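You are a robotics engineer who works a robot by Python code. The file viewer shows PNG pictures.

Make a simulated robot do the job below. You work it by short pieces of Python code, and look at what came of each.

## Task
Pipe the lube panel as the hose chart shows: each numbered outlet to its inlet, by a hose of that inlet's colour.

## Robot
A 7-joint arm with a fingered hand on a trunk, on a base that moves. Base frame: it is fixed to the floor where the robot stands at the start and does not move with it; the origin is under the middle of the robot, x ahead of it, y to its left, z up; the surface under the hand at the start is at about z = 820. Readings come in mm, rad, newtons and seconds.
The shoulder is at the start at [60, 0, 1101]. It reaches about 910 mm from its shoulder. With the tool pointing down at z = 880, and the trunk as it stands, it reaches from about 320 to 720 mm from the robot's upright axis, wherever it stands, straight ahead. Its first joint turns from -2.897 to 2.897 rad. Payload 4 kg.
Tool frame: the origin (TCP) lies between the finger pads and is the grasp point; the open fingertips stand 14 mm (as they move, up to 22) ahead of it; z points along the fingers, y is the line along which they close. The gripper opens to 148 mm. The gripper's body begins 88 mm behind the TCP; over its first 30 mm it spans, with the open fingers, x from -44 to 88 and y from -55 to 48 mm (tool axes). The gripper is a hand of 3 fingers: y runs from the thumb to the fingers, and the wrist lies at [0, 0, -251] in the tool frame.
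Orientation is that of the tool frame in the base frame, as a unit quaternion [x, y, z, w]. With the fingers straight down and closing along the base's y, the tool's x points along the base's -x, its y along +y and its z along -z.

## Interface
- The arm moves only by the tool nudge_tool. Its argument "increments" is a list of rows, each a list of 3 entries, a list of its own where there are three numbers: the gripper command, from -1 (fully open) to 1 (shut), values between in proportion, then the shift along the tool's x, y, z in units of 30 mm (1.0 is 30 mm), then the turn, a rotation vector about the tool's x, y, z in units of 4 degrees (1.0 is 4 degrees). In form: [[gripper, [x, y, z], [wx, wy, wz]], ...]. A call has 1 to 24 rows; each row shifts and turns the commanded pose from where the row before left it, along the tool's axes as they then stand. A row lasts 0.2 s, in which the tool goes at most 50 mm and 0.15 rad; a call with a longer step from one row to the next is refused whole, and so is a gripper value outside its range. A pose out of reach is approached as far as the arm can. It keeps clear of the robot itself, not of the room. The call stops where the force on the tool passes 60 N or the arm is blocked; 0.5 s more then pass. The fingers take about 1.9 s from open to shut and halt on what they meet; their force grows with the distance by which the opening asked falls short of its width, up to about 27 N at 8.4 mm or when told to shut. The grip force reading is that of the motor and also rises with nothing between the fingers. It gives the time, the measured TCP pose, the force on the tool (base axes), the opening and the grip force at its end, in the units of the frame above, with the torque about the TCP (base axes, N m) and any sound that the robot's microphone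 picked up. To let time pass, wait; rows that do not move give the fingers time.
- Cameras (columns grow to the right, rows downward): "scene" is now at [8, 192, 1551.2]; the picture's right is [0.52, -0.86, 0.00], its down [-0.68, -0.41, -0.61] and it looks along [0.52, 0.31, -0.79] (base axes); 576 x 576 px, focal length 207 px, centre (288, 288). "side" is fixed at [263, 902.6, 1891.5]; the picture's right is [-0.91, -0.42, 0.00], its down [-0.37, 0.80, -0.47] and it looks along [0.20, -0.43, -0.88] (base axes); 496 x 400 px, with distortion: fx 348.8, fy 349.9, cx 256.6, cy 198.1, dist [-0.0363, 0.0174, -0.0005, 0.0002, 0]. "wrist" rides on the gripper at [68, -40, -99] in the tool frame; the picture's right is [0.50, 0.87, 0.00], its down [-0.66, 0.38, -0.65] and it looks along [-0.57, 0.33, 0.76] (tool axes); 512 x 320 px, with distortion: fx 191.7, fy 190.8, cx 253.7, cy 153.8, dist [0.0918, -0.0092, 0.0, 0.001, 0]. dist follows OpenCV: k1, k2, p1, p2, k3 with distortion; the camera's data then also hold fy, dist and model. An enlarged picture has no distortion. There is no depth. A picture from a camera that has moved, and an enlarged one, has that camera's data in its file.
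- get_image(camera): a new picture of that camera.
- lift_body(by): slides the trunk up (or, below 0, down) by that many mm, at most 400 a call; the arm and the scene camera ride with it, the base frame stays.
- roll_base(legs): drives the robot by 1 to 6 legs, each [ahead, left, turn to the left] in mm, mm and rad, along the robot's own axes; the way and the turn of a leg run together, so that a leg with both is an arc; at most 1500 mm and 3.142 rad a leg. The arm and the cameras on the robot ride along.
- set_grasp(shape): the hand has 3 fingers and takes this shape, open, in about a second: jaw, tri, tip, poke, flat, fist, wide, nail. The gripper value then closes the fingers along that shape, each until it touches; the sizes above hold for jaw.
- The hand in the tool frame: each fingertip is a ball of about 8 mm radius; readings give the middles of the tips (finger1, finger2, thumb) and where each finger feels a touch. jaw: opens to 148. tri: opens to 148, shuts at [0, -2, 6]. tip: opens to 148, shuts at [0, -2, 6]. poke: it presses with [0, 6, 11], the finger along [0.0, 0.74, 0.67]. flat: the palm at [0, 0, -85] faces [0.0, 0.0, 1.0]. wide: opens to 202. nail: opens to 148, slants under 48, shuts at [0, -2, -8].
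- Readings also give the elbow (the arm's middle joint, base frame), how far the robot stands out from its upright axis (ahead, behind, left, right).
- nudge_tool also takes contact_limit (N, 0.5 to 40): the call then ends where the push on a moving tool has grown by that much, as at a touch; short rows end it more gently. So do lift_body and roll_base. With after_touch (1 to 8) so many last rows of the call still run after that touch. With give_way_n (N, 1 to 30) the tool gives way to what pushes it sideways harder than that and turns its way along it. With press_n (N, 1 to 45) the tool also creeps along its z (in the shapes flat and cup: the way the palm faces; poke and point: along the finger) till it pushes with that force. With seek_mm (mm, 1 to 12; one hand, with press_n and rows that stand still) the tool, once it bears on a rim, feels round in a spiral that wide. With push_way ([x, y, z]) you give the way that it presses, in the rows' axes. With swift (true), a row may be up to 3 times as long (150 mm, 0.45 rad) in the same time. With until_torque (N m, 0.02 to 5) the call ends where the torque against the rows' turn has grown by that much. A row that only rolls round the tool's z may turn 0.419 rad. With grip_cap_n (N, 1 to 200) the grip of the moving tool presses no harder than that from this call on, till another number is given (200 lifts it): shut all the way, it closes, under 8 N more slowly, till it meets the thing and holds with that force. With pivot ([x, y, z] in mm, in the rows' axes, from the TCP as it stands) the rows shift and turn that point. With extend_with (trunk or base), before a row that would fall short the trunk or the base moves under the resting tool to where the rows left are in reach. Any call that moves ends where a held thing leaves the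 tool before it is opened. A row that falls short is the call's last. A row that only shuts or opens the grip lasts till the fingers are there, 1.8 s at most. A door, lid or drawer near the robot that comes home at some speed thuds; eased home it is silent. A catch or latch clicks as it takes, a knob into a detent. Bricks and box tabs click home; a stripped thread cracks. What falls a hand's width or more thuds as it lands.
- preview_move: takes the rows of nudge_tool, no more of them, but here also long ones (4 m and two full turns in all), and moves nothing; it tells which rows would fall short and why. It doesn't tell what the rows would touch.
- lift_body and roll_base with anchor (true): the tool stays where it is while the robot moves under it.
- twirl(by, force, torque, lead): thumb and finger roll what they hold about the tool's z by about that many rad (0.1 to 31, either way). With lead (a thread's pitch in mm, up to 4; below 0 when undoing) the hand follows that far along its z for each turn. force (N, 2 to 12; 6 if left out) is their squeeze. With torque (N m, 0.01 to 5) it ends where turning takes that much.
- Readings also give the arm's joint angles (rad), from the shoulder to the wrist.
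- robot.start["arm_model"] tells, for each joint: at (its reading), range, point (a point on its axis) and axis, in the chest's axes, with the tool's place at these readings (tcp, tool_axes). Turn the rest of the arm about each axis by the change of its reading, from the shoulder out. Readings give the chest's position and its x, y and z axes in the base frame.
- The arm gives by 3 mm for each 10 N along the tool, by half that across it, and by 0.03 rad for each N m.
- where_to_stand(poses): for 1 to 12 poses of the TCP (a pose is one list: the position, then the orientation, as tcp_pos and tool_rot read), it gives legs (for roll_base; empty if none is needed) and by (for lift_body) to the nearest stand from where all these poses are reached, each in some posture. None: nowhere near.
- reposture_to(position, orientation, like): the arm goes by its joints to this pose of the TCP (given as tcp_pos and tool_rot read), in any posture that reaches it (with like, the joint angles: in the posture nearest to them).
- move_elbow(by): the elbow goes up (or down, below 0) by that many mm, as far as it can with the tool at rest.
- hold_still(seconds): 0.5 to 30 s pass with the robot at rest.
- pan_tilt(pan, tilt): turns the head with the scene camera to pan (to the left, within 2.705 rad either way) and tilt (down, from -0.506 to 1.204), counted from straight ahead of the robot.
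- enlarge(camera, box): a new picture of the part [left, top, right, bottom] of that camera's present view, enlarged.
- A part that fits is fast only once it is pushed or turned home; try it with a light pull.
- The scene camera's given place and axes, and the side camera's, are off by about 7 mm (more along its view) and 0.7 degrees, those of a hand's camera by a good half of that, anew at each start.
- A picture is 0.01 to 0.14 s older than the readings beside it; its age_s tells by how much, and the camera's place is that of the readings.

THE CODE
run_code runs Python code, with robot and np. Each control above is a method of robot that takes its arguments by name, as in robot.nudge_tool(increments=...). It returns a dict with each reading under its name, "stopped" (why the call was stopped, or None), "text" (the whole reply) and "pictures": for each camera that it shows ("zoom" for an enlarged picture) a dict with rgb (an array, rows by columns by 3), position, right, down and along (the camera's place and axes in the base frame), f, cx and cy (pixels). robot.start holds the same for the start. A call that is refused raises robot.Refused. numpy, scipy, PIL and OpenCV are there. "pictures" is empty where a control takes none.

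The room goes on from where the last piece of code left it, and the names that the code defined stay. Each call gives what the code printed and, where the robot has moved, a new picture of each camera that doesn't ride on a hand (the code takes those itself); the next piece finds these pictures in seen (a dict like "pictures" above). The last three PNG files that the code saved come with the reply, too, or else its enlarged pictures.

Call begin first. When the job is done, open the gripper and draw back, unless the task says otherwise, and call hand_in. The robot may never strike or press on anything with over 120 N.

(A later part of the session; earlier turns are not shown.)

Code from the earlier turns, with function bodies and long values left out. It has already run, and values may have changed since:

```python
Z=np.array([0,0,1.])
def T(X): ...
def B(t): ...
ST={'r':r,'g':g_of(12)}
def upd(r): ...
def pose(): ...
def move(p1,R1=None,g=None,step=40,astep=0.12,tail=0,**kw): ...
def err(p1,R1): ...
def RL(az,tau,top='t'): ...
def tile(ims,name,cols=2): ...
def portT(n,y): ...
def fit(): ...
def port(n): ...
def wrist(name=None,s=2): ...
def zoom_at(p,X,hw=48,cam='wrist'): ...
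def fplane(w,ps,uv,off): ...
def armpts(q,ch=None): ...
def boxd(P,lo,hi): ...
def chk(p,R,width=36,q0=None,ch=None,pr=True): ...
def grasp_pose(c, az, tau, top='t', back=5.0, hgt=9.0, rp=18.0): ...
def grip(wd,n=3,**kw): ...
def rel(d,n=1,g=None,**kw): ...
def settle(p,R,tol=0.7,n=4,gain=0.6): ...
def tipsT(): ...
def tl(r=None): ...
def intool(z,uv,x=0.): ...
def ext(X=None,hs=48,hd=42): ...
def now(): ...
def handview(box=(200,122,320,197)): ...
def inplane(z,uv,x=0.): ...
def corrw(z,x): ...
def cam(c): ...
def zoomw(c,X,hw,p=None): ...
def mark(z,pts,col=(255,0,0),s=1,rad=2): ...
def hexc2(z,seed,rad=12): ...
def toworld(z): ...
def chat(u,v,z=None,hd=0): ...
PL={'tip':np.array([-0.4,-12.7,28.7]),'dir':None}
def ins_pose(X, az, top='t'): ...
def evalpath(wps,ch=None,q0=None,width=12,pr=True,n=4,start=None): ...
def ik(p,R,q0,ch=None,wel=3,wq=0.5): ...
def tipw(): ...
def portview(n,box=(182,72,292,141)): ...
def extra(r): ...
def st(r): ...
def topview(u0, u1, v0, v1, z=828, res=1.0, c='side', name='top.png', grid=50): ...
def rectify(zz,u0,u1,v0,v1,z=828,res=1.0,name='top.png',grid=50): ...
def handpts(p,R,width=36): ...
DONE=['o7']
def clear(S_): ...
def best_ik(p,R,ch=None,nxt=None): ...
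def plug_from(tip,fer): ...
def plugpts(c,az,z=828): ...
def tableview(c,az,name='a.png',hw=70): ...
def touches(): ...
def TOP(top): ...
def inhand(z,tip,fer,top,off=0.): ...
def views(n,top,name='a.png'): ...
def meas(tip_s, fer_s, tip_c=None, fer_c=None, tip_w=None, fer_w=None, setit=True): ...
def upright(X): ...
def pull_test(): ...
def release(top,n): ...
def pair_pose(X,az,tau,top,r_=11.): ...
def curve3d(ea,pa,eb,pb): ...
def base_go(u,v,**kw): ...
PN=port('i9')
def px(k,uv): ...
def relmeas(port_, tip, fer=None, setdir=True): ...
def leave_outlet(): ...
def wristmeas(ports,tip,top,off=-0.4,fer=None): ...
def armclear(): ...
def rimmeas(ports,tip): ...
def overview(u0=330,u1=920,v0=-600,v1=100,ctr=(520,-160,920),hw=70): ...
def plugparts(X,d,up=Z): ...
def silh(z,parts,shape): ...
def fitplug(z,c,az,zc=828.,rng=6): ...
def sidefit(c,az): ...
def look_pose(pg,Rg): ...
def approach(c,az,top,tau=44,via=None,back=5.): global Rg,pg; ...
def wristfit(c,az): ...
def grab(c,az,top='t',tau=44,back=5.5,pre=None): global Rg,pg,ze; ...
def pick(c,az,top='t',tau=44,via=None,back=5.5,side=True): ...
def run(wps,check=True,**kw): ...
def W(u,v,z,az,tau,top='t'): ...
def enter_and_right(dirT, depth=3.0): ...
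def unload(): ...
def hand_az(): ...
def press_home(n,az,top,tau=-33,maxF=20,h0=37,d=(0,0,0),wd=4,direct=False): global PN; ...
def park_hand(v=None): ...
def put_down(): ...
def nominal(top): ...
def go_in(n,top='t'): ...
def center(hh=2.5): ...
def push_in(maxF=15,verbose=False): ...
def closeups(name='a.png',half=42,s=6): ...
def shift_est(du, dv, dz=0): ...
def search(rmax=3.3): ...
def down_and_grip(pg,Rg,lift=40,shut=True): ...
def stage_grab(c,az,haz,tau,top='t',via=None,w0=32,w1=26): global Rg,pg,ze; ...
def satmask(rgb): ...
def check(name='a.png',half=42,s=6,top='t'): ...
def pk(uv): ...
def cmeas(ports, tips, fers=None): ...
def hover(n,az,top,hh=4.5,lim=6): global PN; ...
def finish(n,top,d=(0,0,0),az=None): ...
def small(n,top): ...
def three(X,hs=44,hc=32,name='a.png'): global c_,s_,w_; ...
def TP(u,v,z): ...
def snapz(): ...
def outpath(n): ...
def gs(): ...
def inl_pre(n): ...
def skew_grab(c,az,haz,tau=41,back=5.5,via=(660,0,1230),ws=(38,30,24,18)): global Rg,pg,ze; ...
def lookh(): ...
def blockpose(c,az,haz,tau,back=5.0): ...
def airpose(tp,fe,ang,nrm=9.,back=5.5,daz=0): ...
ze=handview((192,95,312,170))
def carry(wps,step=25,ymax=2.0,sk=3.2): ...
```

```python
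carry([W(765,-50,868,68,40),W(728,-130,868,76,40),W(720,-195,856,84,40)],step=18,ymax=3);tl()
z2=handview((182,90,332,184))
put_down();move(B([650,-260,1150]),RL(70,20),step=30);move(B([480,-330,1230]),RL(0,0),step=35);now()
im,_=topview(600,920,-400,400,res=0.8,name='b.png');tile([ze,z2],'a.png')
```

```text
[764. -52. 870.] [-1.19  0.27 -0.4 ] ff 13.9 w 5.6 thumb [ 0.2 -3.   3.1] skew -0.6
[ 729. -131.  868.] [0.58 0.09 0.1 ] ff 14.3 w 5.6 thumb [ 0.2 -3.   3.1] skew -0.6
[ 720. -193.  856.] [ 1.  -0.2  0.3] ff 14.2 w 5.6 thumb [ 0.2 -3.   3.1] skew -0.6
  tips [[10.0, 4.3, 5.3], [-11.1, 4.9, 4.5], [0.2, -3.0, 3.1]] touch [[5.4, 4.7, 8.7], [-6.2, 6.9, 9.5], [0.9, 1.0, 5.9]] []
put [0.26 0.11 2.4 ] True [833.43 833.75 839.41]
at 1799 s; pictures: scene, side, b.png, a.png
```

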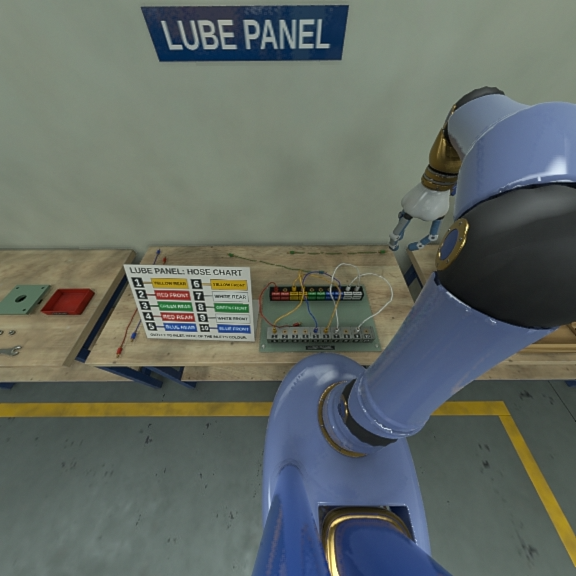

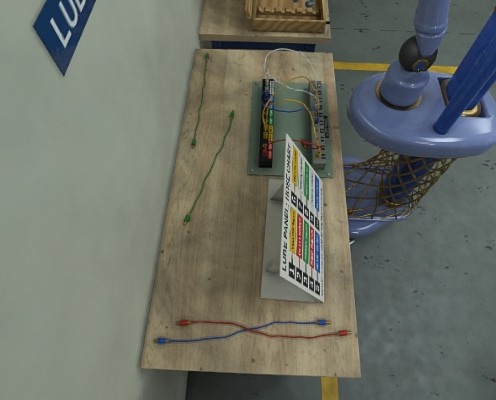

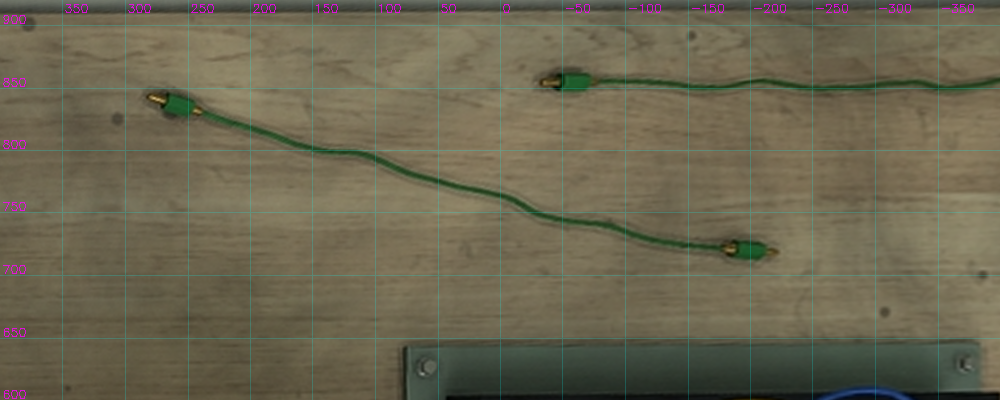

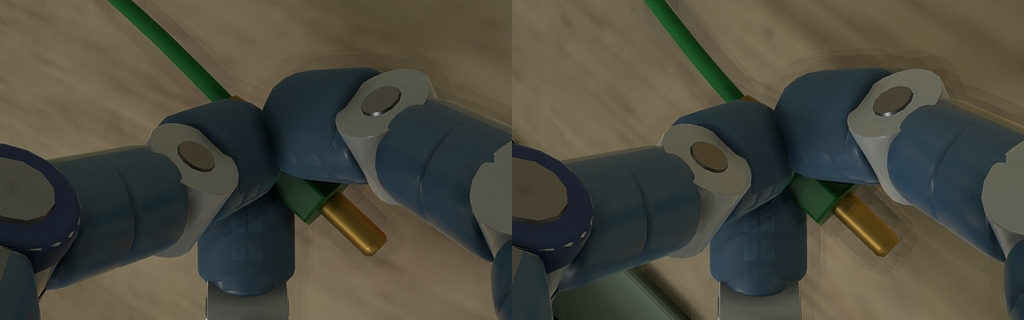

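```python
base_go(58,-290)
pick((720,-197),-93,'t',via=(600,-240,1230),tau=41,side=True)
z0=ze;ims=[ze]
carry([W(700,-290,880,-100,41),W(690,-335,880,-100,41)],step=18)
cyc=[W(700,-290,915,-95,0),W(690,-230,915,-80,-40),W(660,-225,925,-40,-42),W(700,-230,915,-115,-40),W(700,-290,915,-95,0),W(695,-320,885,-98,38)]
evalpath(cyc,width=6)
```

```text
base (array([  56.26, -290.11, 1150.2 ]), np.float64(-0.030423632175487384)) None [162.5, -243.5, 0.393]
side fit [ 719.79 -194.82] -95.6 q 0.64
[ 720. -192.  970.] [-0.4   1.42 -0.02  0.27 -0.62  1.77 -1.11] m 0.23 e 7.1 {}
[ 720. -192.  840.] [-0.4   1.62 -0.03  0.25 -0.59  1.61 -1.  ] m 0.22 e 15.2 {'h_table': 0}
NOT REACHABLE
[ 700. -290.  880.] [-0.26  1.31 -0.01  0.78  2.5  -1.43  2.22] m 0.01 e 146.6 {}
[ 690. -335.  880.] [-0.19  1.23  0.    0.97  2.46 -1.32  2.24] m 0.37 e 0.6 {}
Traceback (most recent call last):
  File "code201", line 4, in <module>
    carry([W(700,-290,880,-100,41),W(690,-335,880,-100,41)],step=18)
    ~~~~~^^^^^^^^^^^^^^^^^^^^^^^^^^^^^^^^^^^^^^^^^^^^^^^^^^^^^^^^^^^
  File "code197", line 3, in carry
    if e>3: evalpath(wps,width=0);raise RuntimeError('path out of reach')
                                  ^^^^^^^^^^^^^^^^^^^^^^^^^^^^^^^^^^^^^^^
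RuntimeError: path out of reach
at 1801 s; pictures: scene, side, 2461_zoom.png
```

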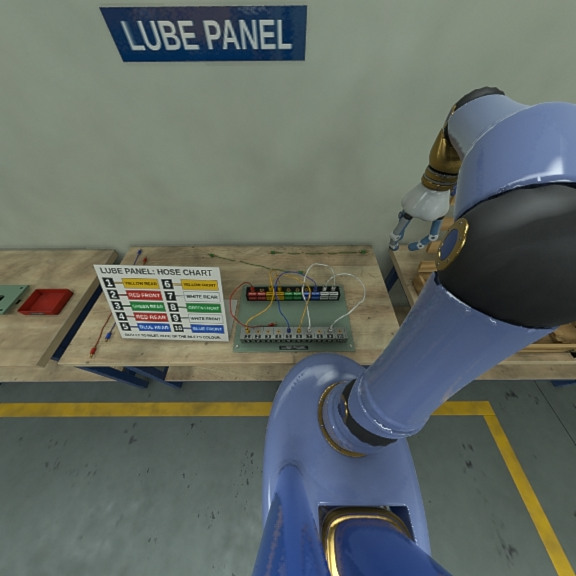

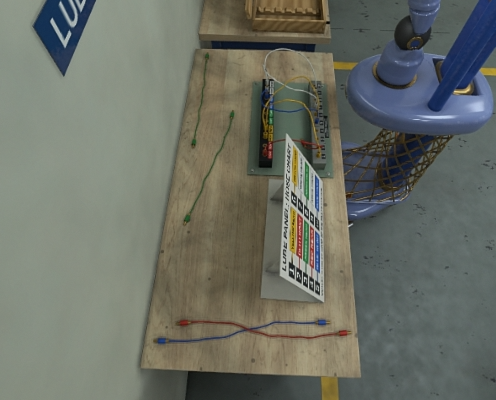

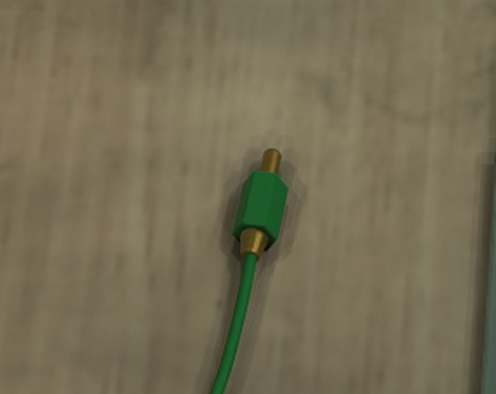

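```python
base_go(58,-170)
pick((720,-195),-95.6,'t',via=(600,-240,1230),tau=41,side=True)
```

```text
base (array([  32.25, -290.34, 1150.8 ]), np.float64(-0.030423632175487384)) None [141.1, -256.2, 0.391]
base (array([  31.97, -171.06, 1149.7 ]), np.float64(-0.17938799063450897)) None [96.6, -143.5, 0.393]
base (array([  61.3 , -171.08, 1151.6 ]), np.float64(0.02598737886404633)) None [121.6, -132.9, 0.394]
side fit [ 719.87 -195.01] -95.8 q 0.65
[ 720. -192.  970.] [-0.23  1.14 -0.    0.85 -0.67  1.45 -1.05] m 0.47 e 0.4 {}
[ 720. -192.  840.] [-0.23  1.4  -0.    0.73 -0.69  1.34 -0.96] m 0.59 e 0.8 {'h_table': 0}
t 1813.9 T [ 696.48 -175.7   879.6 ] F(T) [ 0.4  0.7 -0.5] w 38.7 ff 0.0 stop None q [-0.286, 1.232, -0.058, 0.963, -0.63, 1.297, -0.923]
{'plugs': 99}
wrist fit [ 719.07 -194.63] -95.5 q 0.79 shift [-0.8   0.38]
down [ 0.54  0.11 -1.33] [-0.24 -1.09  2.8 ] [[708.2, -191.0, 819.7], [731.5, -194.0, 819.3], None] tips z [828.86 828.38 846.49]
held: w 3.7 ff 13.7 [[9.8, 2.8, 5.0], [-9.6, 3.4, 4.9], [-0.8, -2.7, 3.3]] [[6.0, 5.3, 9.3], [-5.9, 4.9, 10.0], None] None
at 1828 s; pictures: scene, side, a.png
```

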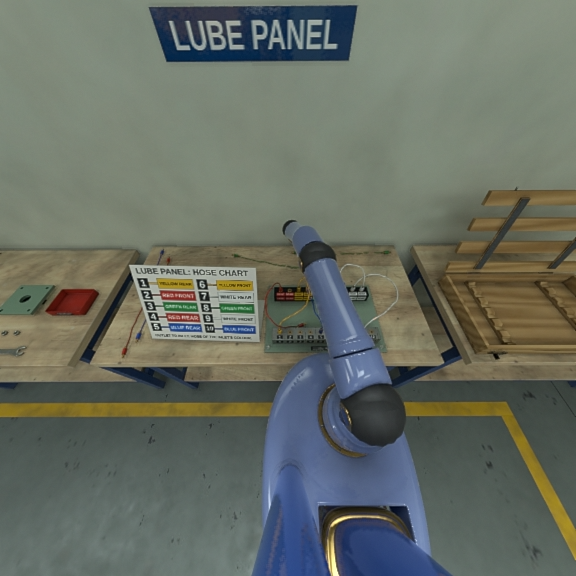

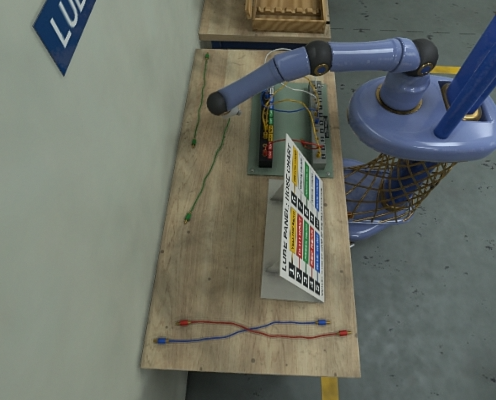

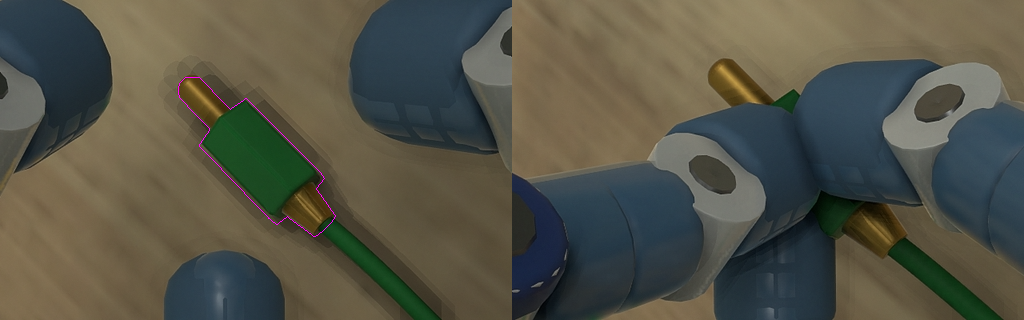

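```python
hv=lambda: handview((192,95,312,170))
ims=[ze]
carry([W(700,-290,875,-100,41),W(690,-335,875,-100,41)],step=18);ims.append(hv())
cyc=[W(700,-290,900,-95,0),W(690,-230,905,-80,-40),W(675,-215,915,-50,-42),W(690,-230,905,-110,-40),W(700,-290,900,-95,0),W(695,-320,875,-98,38)]
evalpath(cyc,width=6)
try:
    for k in range(2):
        carry(cyc[:3],step=20);ims.append(hv());carry(cyc[3:],step=20);ims.append(hv())
finally:
    tl();tile(ims,'a.png',3)
```

```text
[ 700. -290.  876.] [-0.32  0.02  0.  ] ff 13.6 w 3.7 thumb [-0.7 -2.8  2.3] skew -0.6
[ 689. -335.  873.] [-0.68  0.71 -0.3 ] ff 14.0 w 3.7 thumb [-0.7 -2.8  2.3] skew -0.6
[ 700. -290.  900.] [ 0.2   1.    0.    1.16 -0.    0.97 -1.68] m 0.95 e 0.3 {}
[ 690. -230.  905.] [ 0.35  1.27  0.    0.79  0.59  1.49 -2.27] m 0.51 e 0.6 {}
[ 675. -215.  915.] [ 0.29  1.52  0.24  0.24  0.21  1.93 -2.45] m 0.08 e 18.1 {}
[ 690. -230.  905.] [ 0.39  1.   -0.    1.36  0.86  1.01 -2.17] m 0.24 e 1.7 {}
[ 700. -290.  900.] [ 0.2   1.   -0.    1.16  0.    0.97 -1.69] m 0.95 e 0.2 {}
[ 695. -320.  875.] [-0.01  1.16 -0.    1.1  -0.74  1.12 -1.01] m 0.89 e 0.3 {}
[ 700. -290.  900.] [ 0.2   1.    0.    1.16 -0.    0.97 -1.68] m 0.95 e 0.3 {}
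[ 690. -230.  905.] [ 0.35  1.27  0.    0.79  0.59  1.49 -2.27] m 0.51 e 0.6 {}
[ 675. -215.  915.] [ 0.29  1.52  0.24  0.24  0.21  1.93 -2.45] m 0.08 e 18.1 {}
  tips [[9.8, 2.8, 5.0], [-9.6, 3.4, 4.9], [-0.7, -2.8, 2.3]] touch [[5.8, 4.5, 10.2], [-5.5, 5.1, 9.5], None] []
Traceback (most recent call last):
  File "code203", line 8, in <module>
    carry(cyc[:3],step=20);ims.append(hv());carry(cyc[3:],step=20);ims.append(hv())
    ~~~~~^^^^^^^^^^^^^^^^^
  File "code197", line 3, in carry
    if e>3: evalpath(wps,width=0);raise RuntimeError('path out of reach')
                                  ^^^^^^^^^^^^^^^^^^^^^^^^^^^^^^^^^^^^^^^
RuntimeError: path out of reach
at 1831 s; pictures: scene, side, a.png
```

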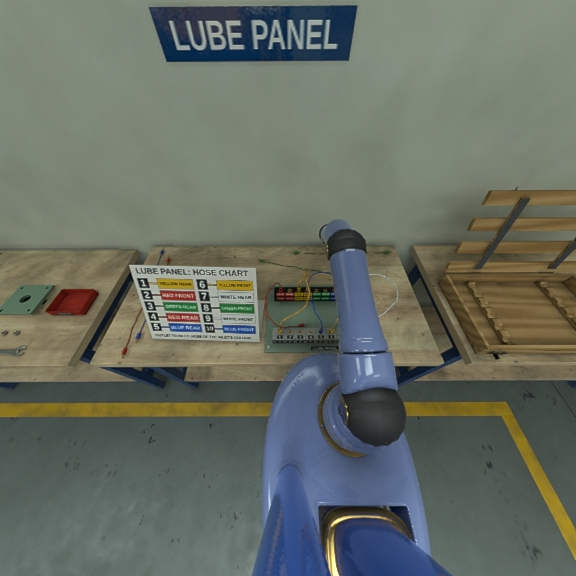

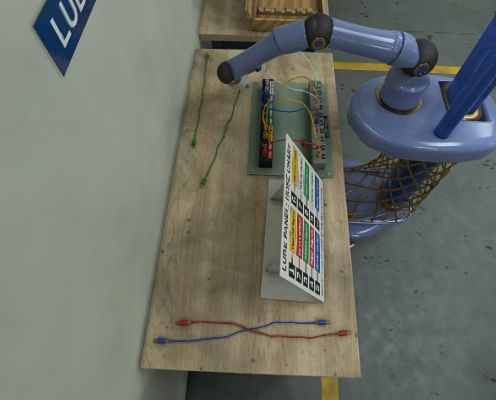

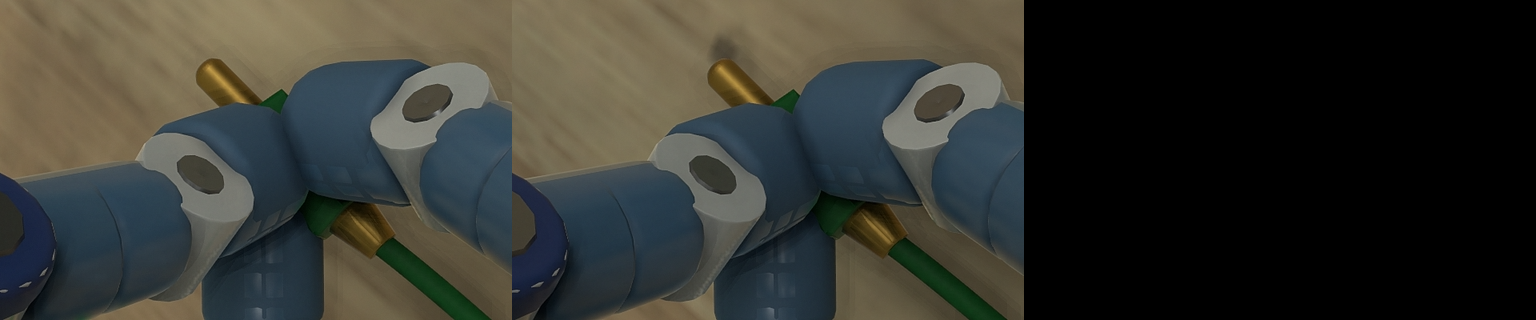

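```python
base_go(58,-335,anchor=True);ims=[ze,hv()];print(gs())
cyc=[W(700,-290,900,-95,0),W(690,-230,905,-80,-40),W(668,-215,915,-55,-42),W(690,-230,905,-110,-40),W(700,-290,900,-95,0),W(695,-320,875,-98,30)]
try:
    for k in range(2):
        carry(cyc[:3],step=20);ims.append(hv());carry(cyc[3:],step=20);ims.append(hv())
finally:
    tl();tile(ims,'a.png',3)
```

```text
base (array([  29.44, -171.95, 1150.5 ]), np.float64(0.02598737886404633)) None [91.3, -149.7, 0.39]
base (array([  33.81, -338.83, 1151.1 ]), np.float64(0.03127965446743907)) None [160.1, -304.7, 0.39]
base (array([  57.6 , -336.78, 1150.  ]), np.float64(0.03876756586880718)) None [181.3, -289.7, 0.399]
w 3.7 thumb [-0.7 -2.8  2.3] skew -0.6
[ 700. -291.  900.] [-0.18 -0.68 -0.4 ] ff 13.7 w 3.7 thumb [-0.7 -2.8  2.3] skew -0.6
[ 689. -229.  906.] [ 0.67  0.05 -0.2 ] ff 14.3 w 3.7 thumb [-0.7 -2.8  2.3] skew -0.4
[ 669. -216.  914.] [-0.45 -0.03 -0.3 ] ff 14.1 w 3.7 thumb [-0.7 -2.8  2.3] skew -0.4
[ 689. -230.  905.] [ 0.32  0.52 -0.4 ] ff 14.2 w 3.2 thumb [-0.7 -2.8  2.3] skew -0.4
[ 701. -289.  901.] [-0.03 -0.85 -0.3 ] ff 14.0 w 3.2 thumb [-0.7 -2.8  2.3] skew -0.4
[ 696. -320.  874.] [-0.75 -0.77  0.4 ] ff 13.8 w 3.2 thumb [-0.7 -2.8  2.3] skew -0.4
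[ 699. -289.  901.] [-0.49  0.64 -0.3 ] ff 13.8 w 3.2 thumb [-0.7 -2.8  2.3] skew -0.4
[ 691. -230.  905.] [ 1.11 -0.46  0.1 ] ff 13.7 w 3.2 thumb [-0.7 -2.8  2.3] skew -0.4
[ 668. -214.  913.] [-0.54  0.01  0.  ] ff 13.5 w 3.2 thumb [-0.7 -2.8  2.3] skew -0.4
[ 691. -230.  905.] [0.17 0.15 0.2 ] ff 13.8 w 3.6 thumb [-0.7 -2.8  2.3] skew -1.0
[ 700. -288.  901.] [-1.18 -0.49 -1.  ] ff 14.2 w 3.6 thumb [-0.7 -2.8  2.3] skew -1.0
[ 695. -322.  875.] [-0.29  0.34 -0.6 ] ff 13.9 w 3.6 thumb [-0.7 -2.8  2.3] skew -1.0
  tips [[9.8, 2.8, 5.0], [-10.1, 3.8, 5.3], [-0.7, -2.8, 2.3]] touch [None, [-5.1, 3.5, 9.7], None] []
at 1861 s; pictures: scene, side, a.png
```

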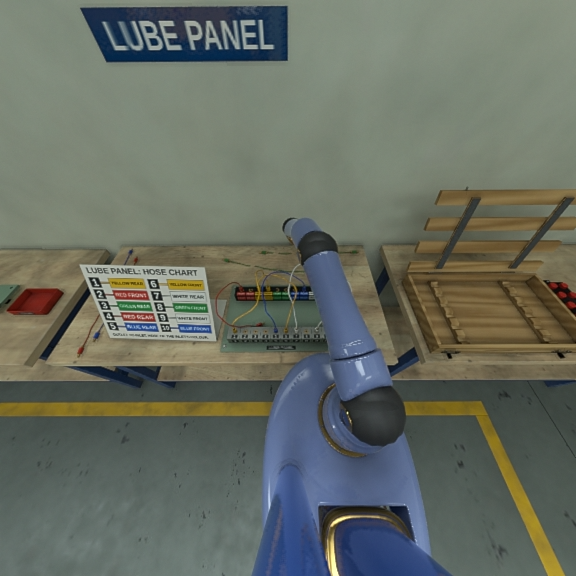

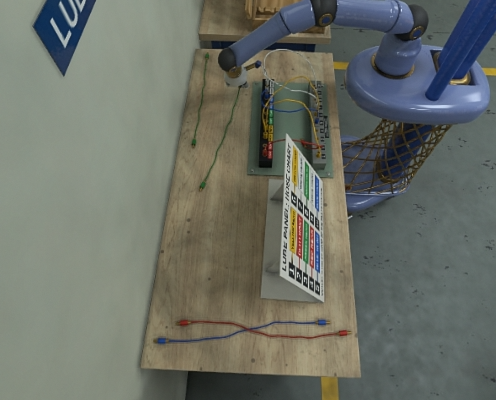

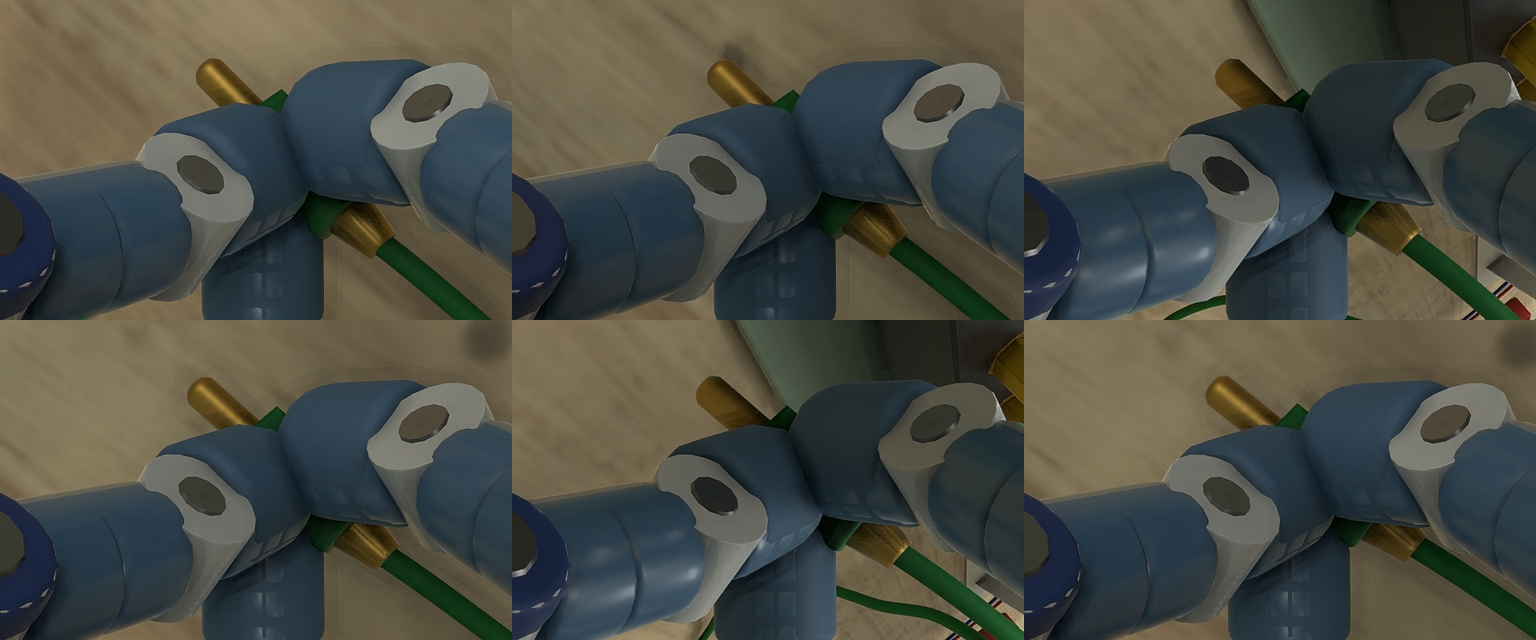

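```python
ze=hv();PL['tip'],PL['dir']=inhand(ze,(192,65),(393,237),'t',off=-0.4)
v=T(port('i5'))[1]
wps=[W(695,-280,930,-90,5),W(685,v-70,950,-65,-30),W(650,v-35,940,-48,-48),inl_pre('i5')]
evalpath(wps+[ins_pose(port('i5')-Z*14,-42,'t')],width=0)
carry(wps,step=18);hover('i5',-42,'t');print(gs())
```

```text
tip [ -0.4  -16.17  25.58] len 44.2 angle 29.8
[ 695. -280.  930.] [-0.14  0.92  0.    1.22 -0.1   1.01 -1.38] m 0.87 e 0.3 {}
[ 685. -207.  950.] [-0.03  1.08  0.    0.96  0.49  1.36 -2.14] m 0.65 e 0.4 {}
[ 650. -172.  940.] [-0.04  1.38  0.    0.52  0.63  1.8  -2.29] m 0.21 e 1.3 {}
[ 605. -151.  920.] [-0.06  1.48  0.01  0.52  0.71  1.92 -2.37] m 0.09 e 1.3 {}
[ 594. -146.  884.] [-0.07  1.51  0.01  0.58  0.71  1.85 -2.43] m 0.11 e 1.3 {'h_iblock': -7}
[ 695. -280.  930.] [ 0.79 -0.44  0.  ] ff 14.3 w 3.6 thumb [-0.7 -2.8  2.3] skew -1.0
[ 685. -206.  950.] [0.78 0.32 0.6 ] ff 13.8 w 3.6 thumb [-0.7 -2.8  2.3] skew -1.0
[ 649. -172.  940.] [ 0.16 -0.39  0.9 ] ff 14.1 w 3.6 thumb [-0.7 -2.8  2.3] skew -1.0
[ 606. -150.  919.] [ 0.2 -0.3  0. ] ff 14.3 w 3.4 thumb [-0.7 -2.8  2.3] skew -1.0
t 1870.0 T [ 595.78 -145.47  903.2 ] F(T) [0.81 0.64 0.2 ] w 3.4 ff 13.5 stop None q [0.108, 1.536, 0.674, 0.586, 0.101, 1.794, -2.227]
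tip est [1.47 0.98 5.36] F [-0.55 -0.53 -1.1 ]
  tips [[9.8, 2.8, 5.0], [-10.1, 3.8, 5.3], [-0.7, -2.8, 2.3]] touch [None, [-5.4, 3.5, 10.7], None] []
w 3.4 thumb [-0.7 -2.8  2.3] skew -1.0
at 1871 s; pictures: scene, side, a.png
```

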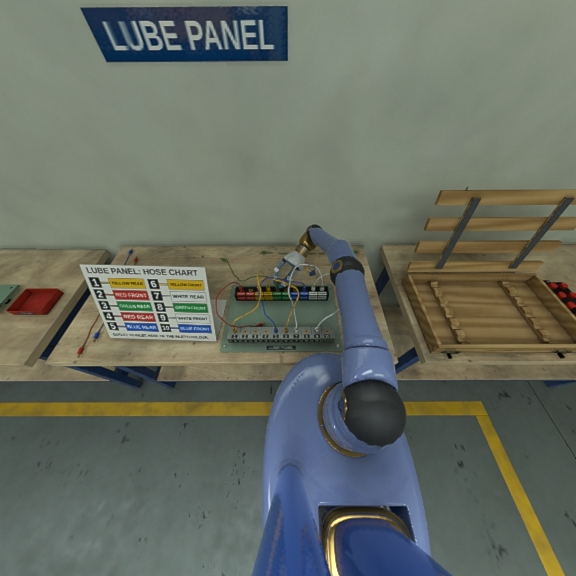

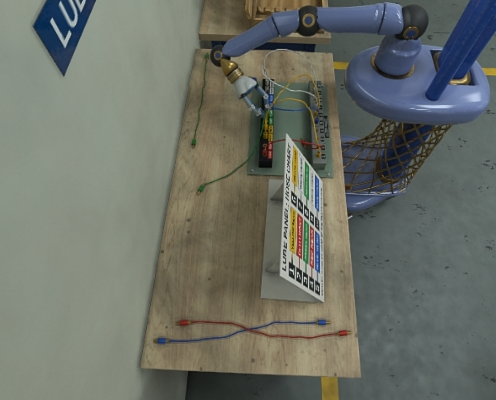

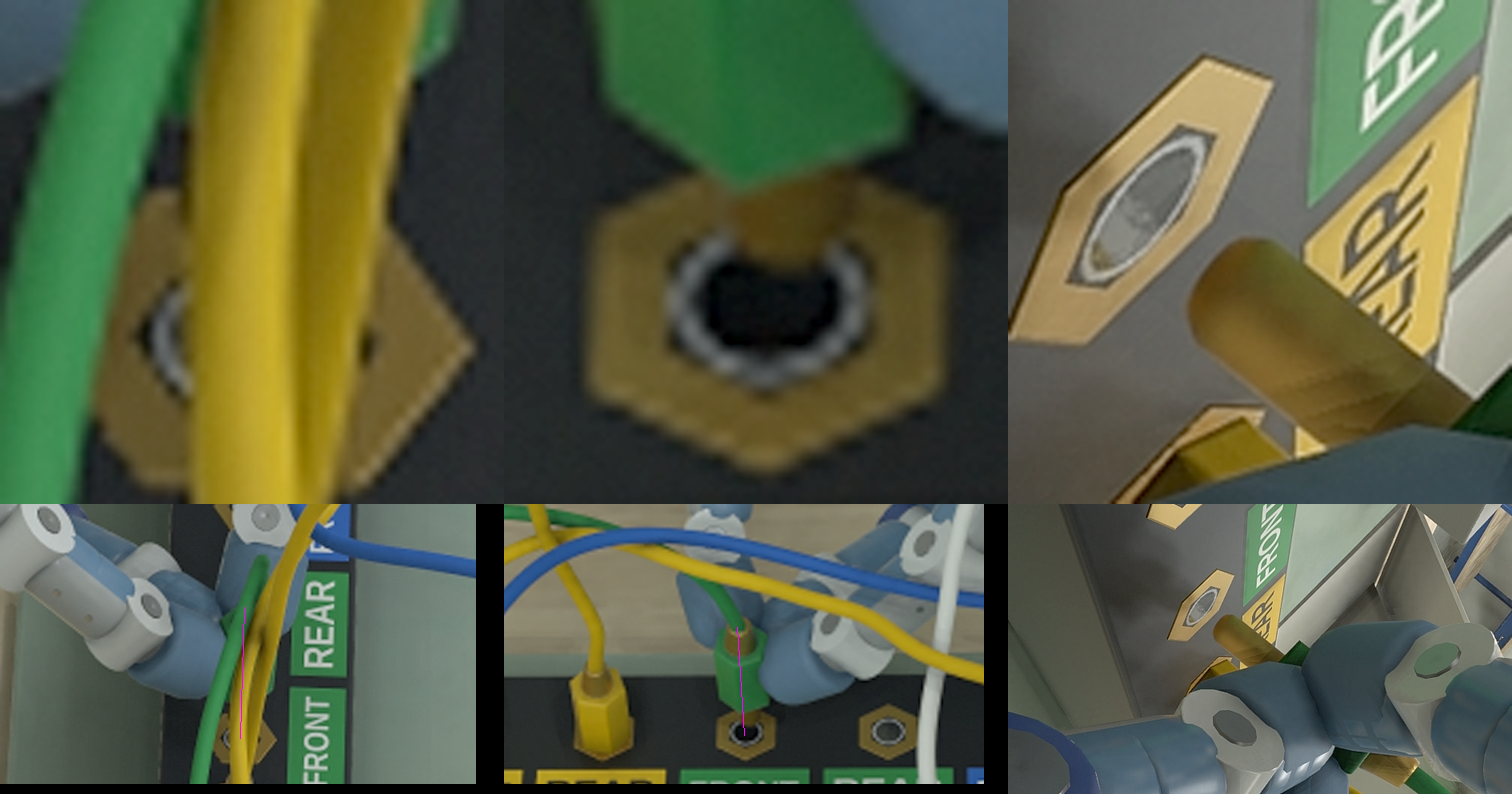

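```python
cmeas([(769,303),(1143,205)],[(790,221),(1222,272)],[(737,628),(1412,772)])
def center(hh=2.5):
    p1,R1=upright(PN+Z*hh);settle(p1,R1,tol=1.2,n=3)
    for i in range(10):
        if ST['r']['stopped'] or ST['r']['grip_width']<1.0: raise RuntimeError('lost or stopped')
        e=tipw()-(PN+Z*hh)
        if np.linalg.norm(e[:2])<.45 and abs(e[2])<1.2: break
        rel(-e*np.array([.55,.55,.4]),1)
    print('centre',T(tipw()-PN),i)
center(2.0);check();print(gs())
```

```text
tip [ 0.57 -1.08  5.28] [0.23, 0.23] was [1.47 0.98 5.36]
fer [-1.87  0.25 48.34] [0.4, 0.4] len 43.2 dir [ 0.06 -0.03 -1.  ]
centre [-0.53 -0.79  1.56] 9
tip est [-0.53 -0.79  1.56] F [-0.37  0.15  0.2 ]
  tips [[9.8, 2.8, 5.0], [-10.1, 3.8, 5.3], [-0.1, -2.2, 3.1]] touch [None, [-4.7, 4.1, 8.5], None] []
w 3.4 thumb [-0.1 -2.2  3.1] skew -1.0
at 1878 s; pictures: scene, side, a.png
```

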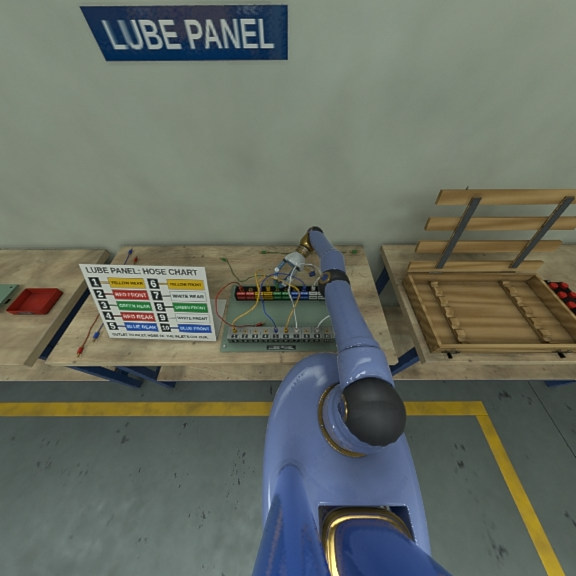

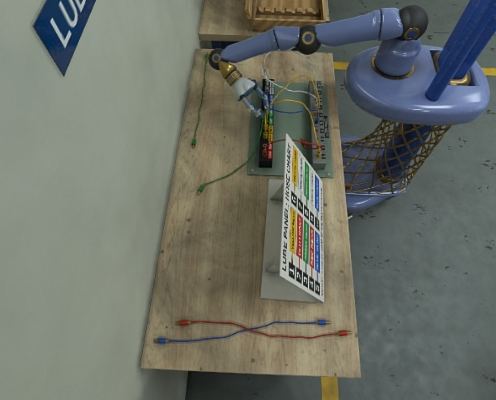

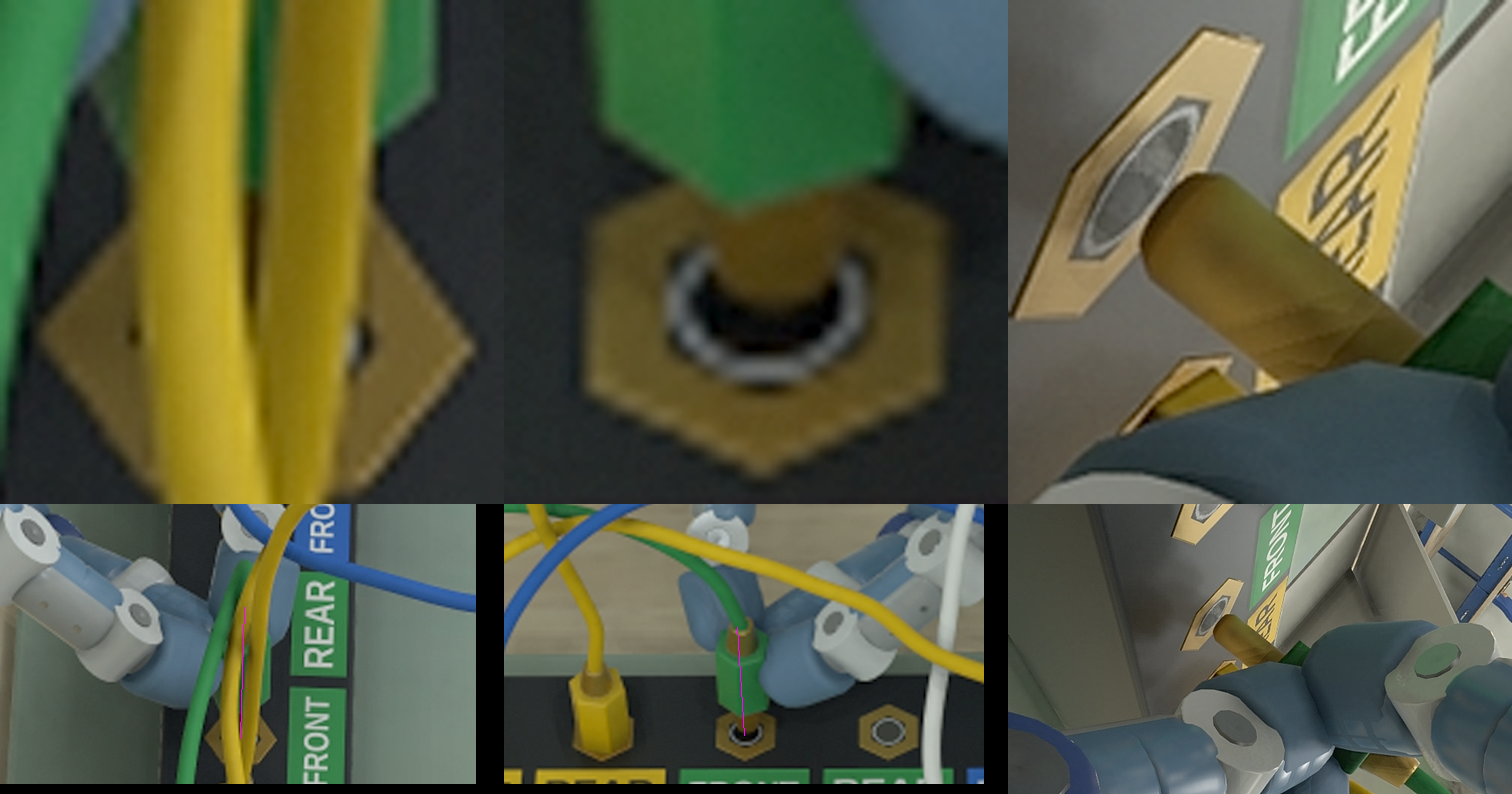

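```python
cmeas([(768,303),(1142,180)],[(780,262),(1177,208)])
s_=push_in();print(gs());check()
```

```text
tip [ 0.42 -0.76  2.33] [0.14, 0.14] was [-0.53 -0.79  1.56]
nosnap 2.1:-0.5 1.1:0.5 1.3:0.1 0.1:0.4 -0.2:-0.4 -1.7:-0.1 -2.3:0.9 -2.8:1.0 -3.5:1.7 -4.8:3.2 -6.5:1.9 -8.4:4.0 -8.4:3.5 -8.4:6.4 -8.8:5.6 -8.0:6.0 -10.7:8.4 -11.1:8.1 -13.6:9.5 -13.6:8.4 -13.9:9.8 -13.2:11.3 -15.1:12.4 -15.5:16.1 [ -0.2   -1.78 -15.51] [ 8.19  1.48 16.1 ]
w 3.3 thumb [-0.2  0.3  1.4] skew -0.2
tip est [ -0.07  -1.82 -15.68] F [ 7.7   1.35 15.7 ]
  tips [[8.9, 6.4, 5.2], [-10.3, 6.6, 6.1], [-0.2, 0.3, 1.4]] touch [None, [-6.0, 7.9, 11.1], [3.9, -16.5, -9.4]] []
at 1894 s; pictures: scene, side, a.png
```

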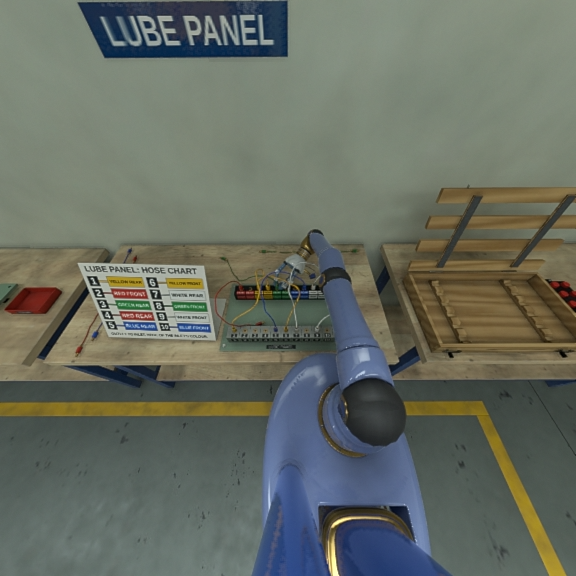

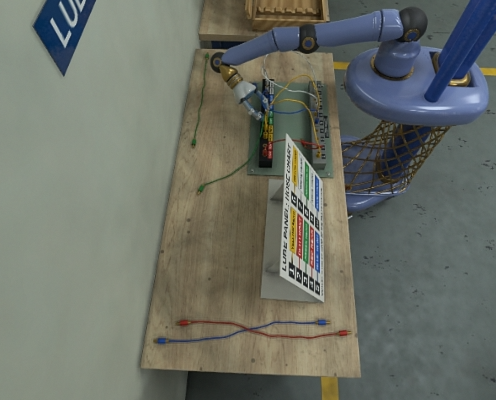

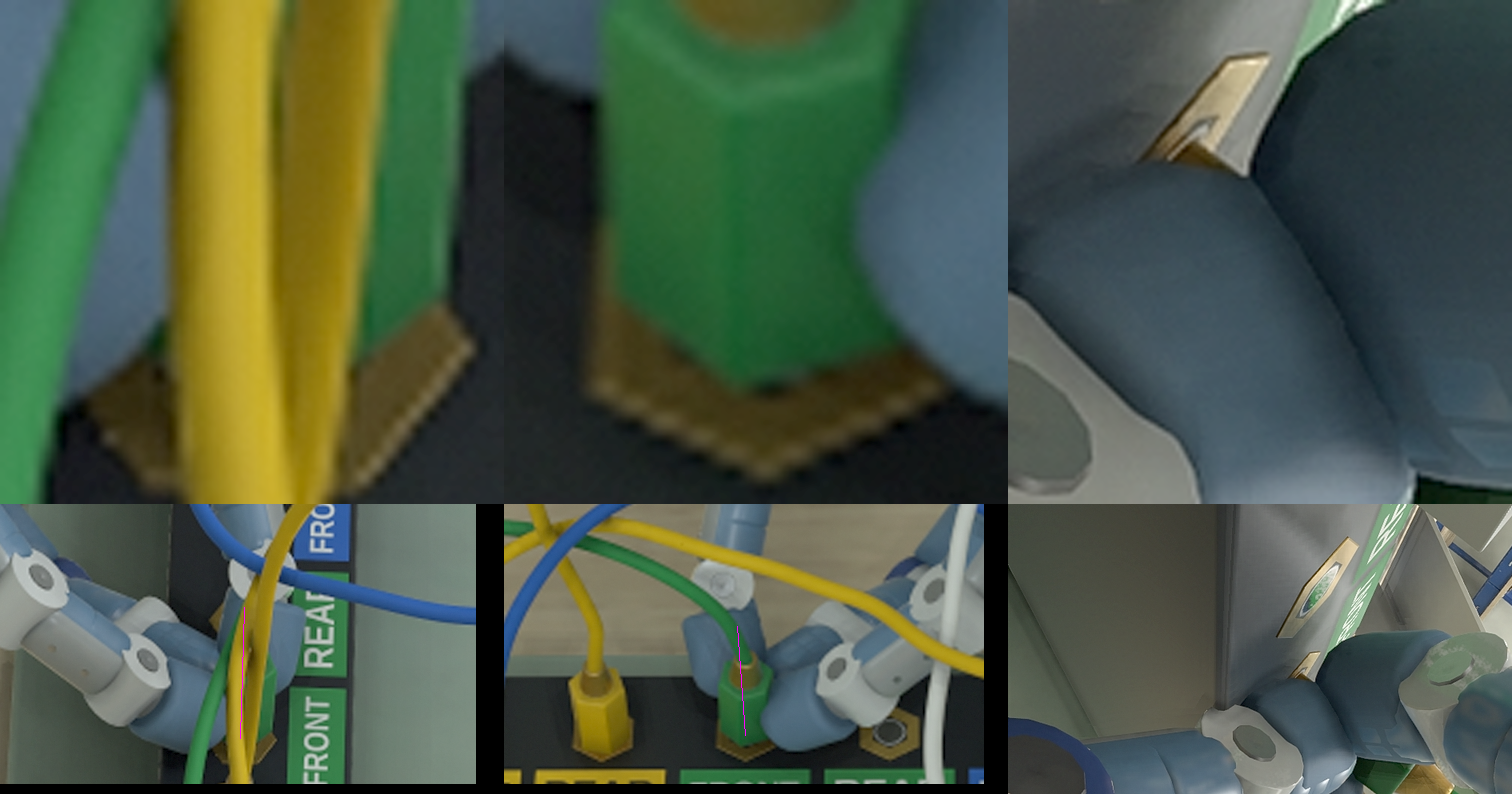

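```python
unload();print(T(ST['r']['ft_force']));release('t','i5');DONE.remove('i5');grip(15,1,grip_cap_n=200);now()
ok=press_home('i5',-42,'t',h0=38);print(ok,DONE)
```

```text
[ 0.37 -1.45  4.7 ]
released i5 [ 1.78  4.57 15.6 ] None
(array([-0.3,  0.6,  0.5]), np.float64(0.2)) [ 0.05 -0.13  0.1 ]
heard snap [0.39 0.16 7.8 ]
37.9:0.9 35.8:-0.2 35.7:1.6 33.6:3.1 32.8:2.6 31.2:4.9 32.4:5.9 32.4:8.4 31.0:12.5 28.4:8.5 26.4:7.8 [0.39 0.16 7.8 ]
  tips [[7.4, 4.8, 6.7], [-9.5, 3.8, 5.5], [0.3, -10.0, 6.4]] touch [[5.2, 4.2, 12.6], [-6.2, 4.8, 12.7], None] ['heard: snap']
True ['o7', 'i10', 'i9', 'o9', 'i4', 'o1', 'i3', 'o6', 'i8', 'o5', 'i1', 'i5']
at 1917 s; pictures: scene, side, a.png
```

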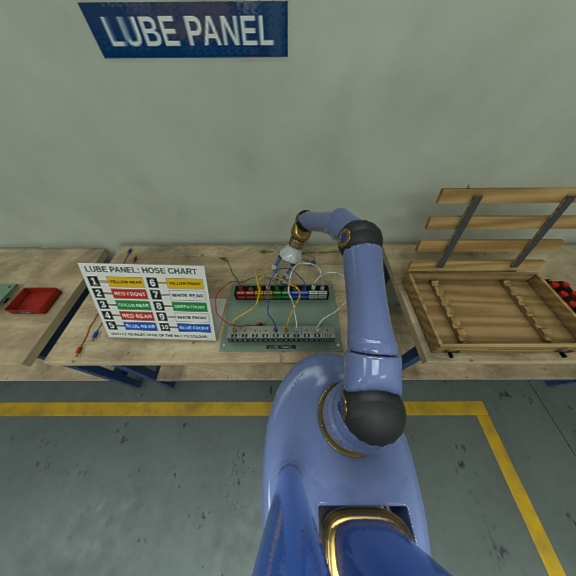

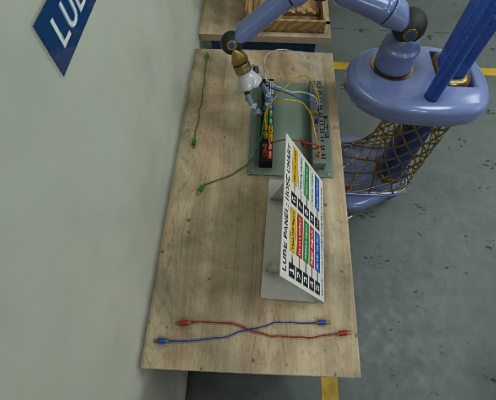

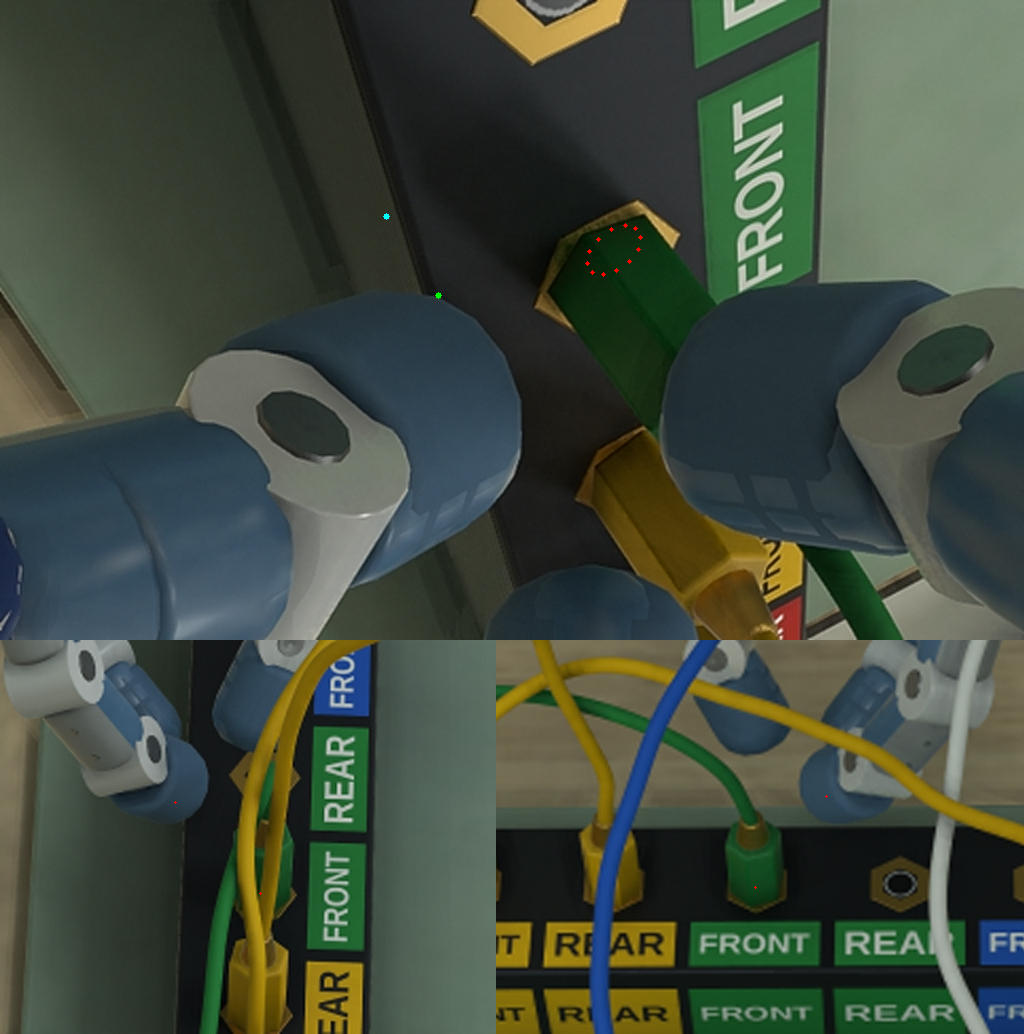

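```python
v=T(port('i5'))[1]
run([W(665,v-40,1000,-55,-15),W(650,v-70,1180,-80,5),W(470,-450,1230,-130,0)])
base_go(10,-260);upd(robot.pan_tilt(pan=0.25,tilt=1.0));now()
e1=zoomw('scene',B([480,-50,910]),44);e2=zoomw('side',B([520,-50,910]),56)
tile([e1,e2['rgb']],'a.png');im,_=topview(380,520,-140,40,z=834,res=0.35,name='b.png',grid=20)
```

```text
t 1923.5 T [ 468.2  -450.35 1229.1 ] F(T) [1.05 0.43 0.  ] w 15.7 ff 0.0 stop None q [0.208, 0.019, -0.106, 1.665, 0.005, 1.457, -1.185]
base (array([  11.47, -259.22, 1144.5 ]), np.float64(0.04405943484826766)) None [109.1, -234.9, 0.394]
at 1927 s; pictures: scene, side, a.png, b.png
```

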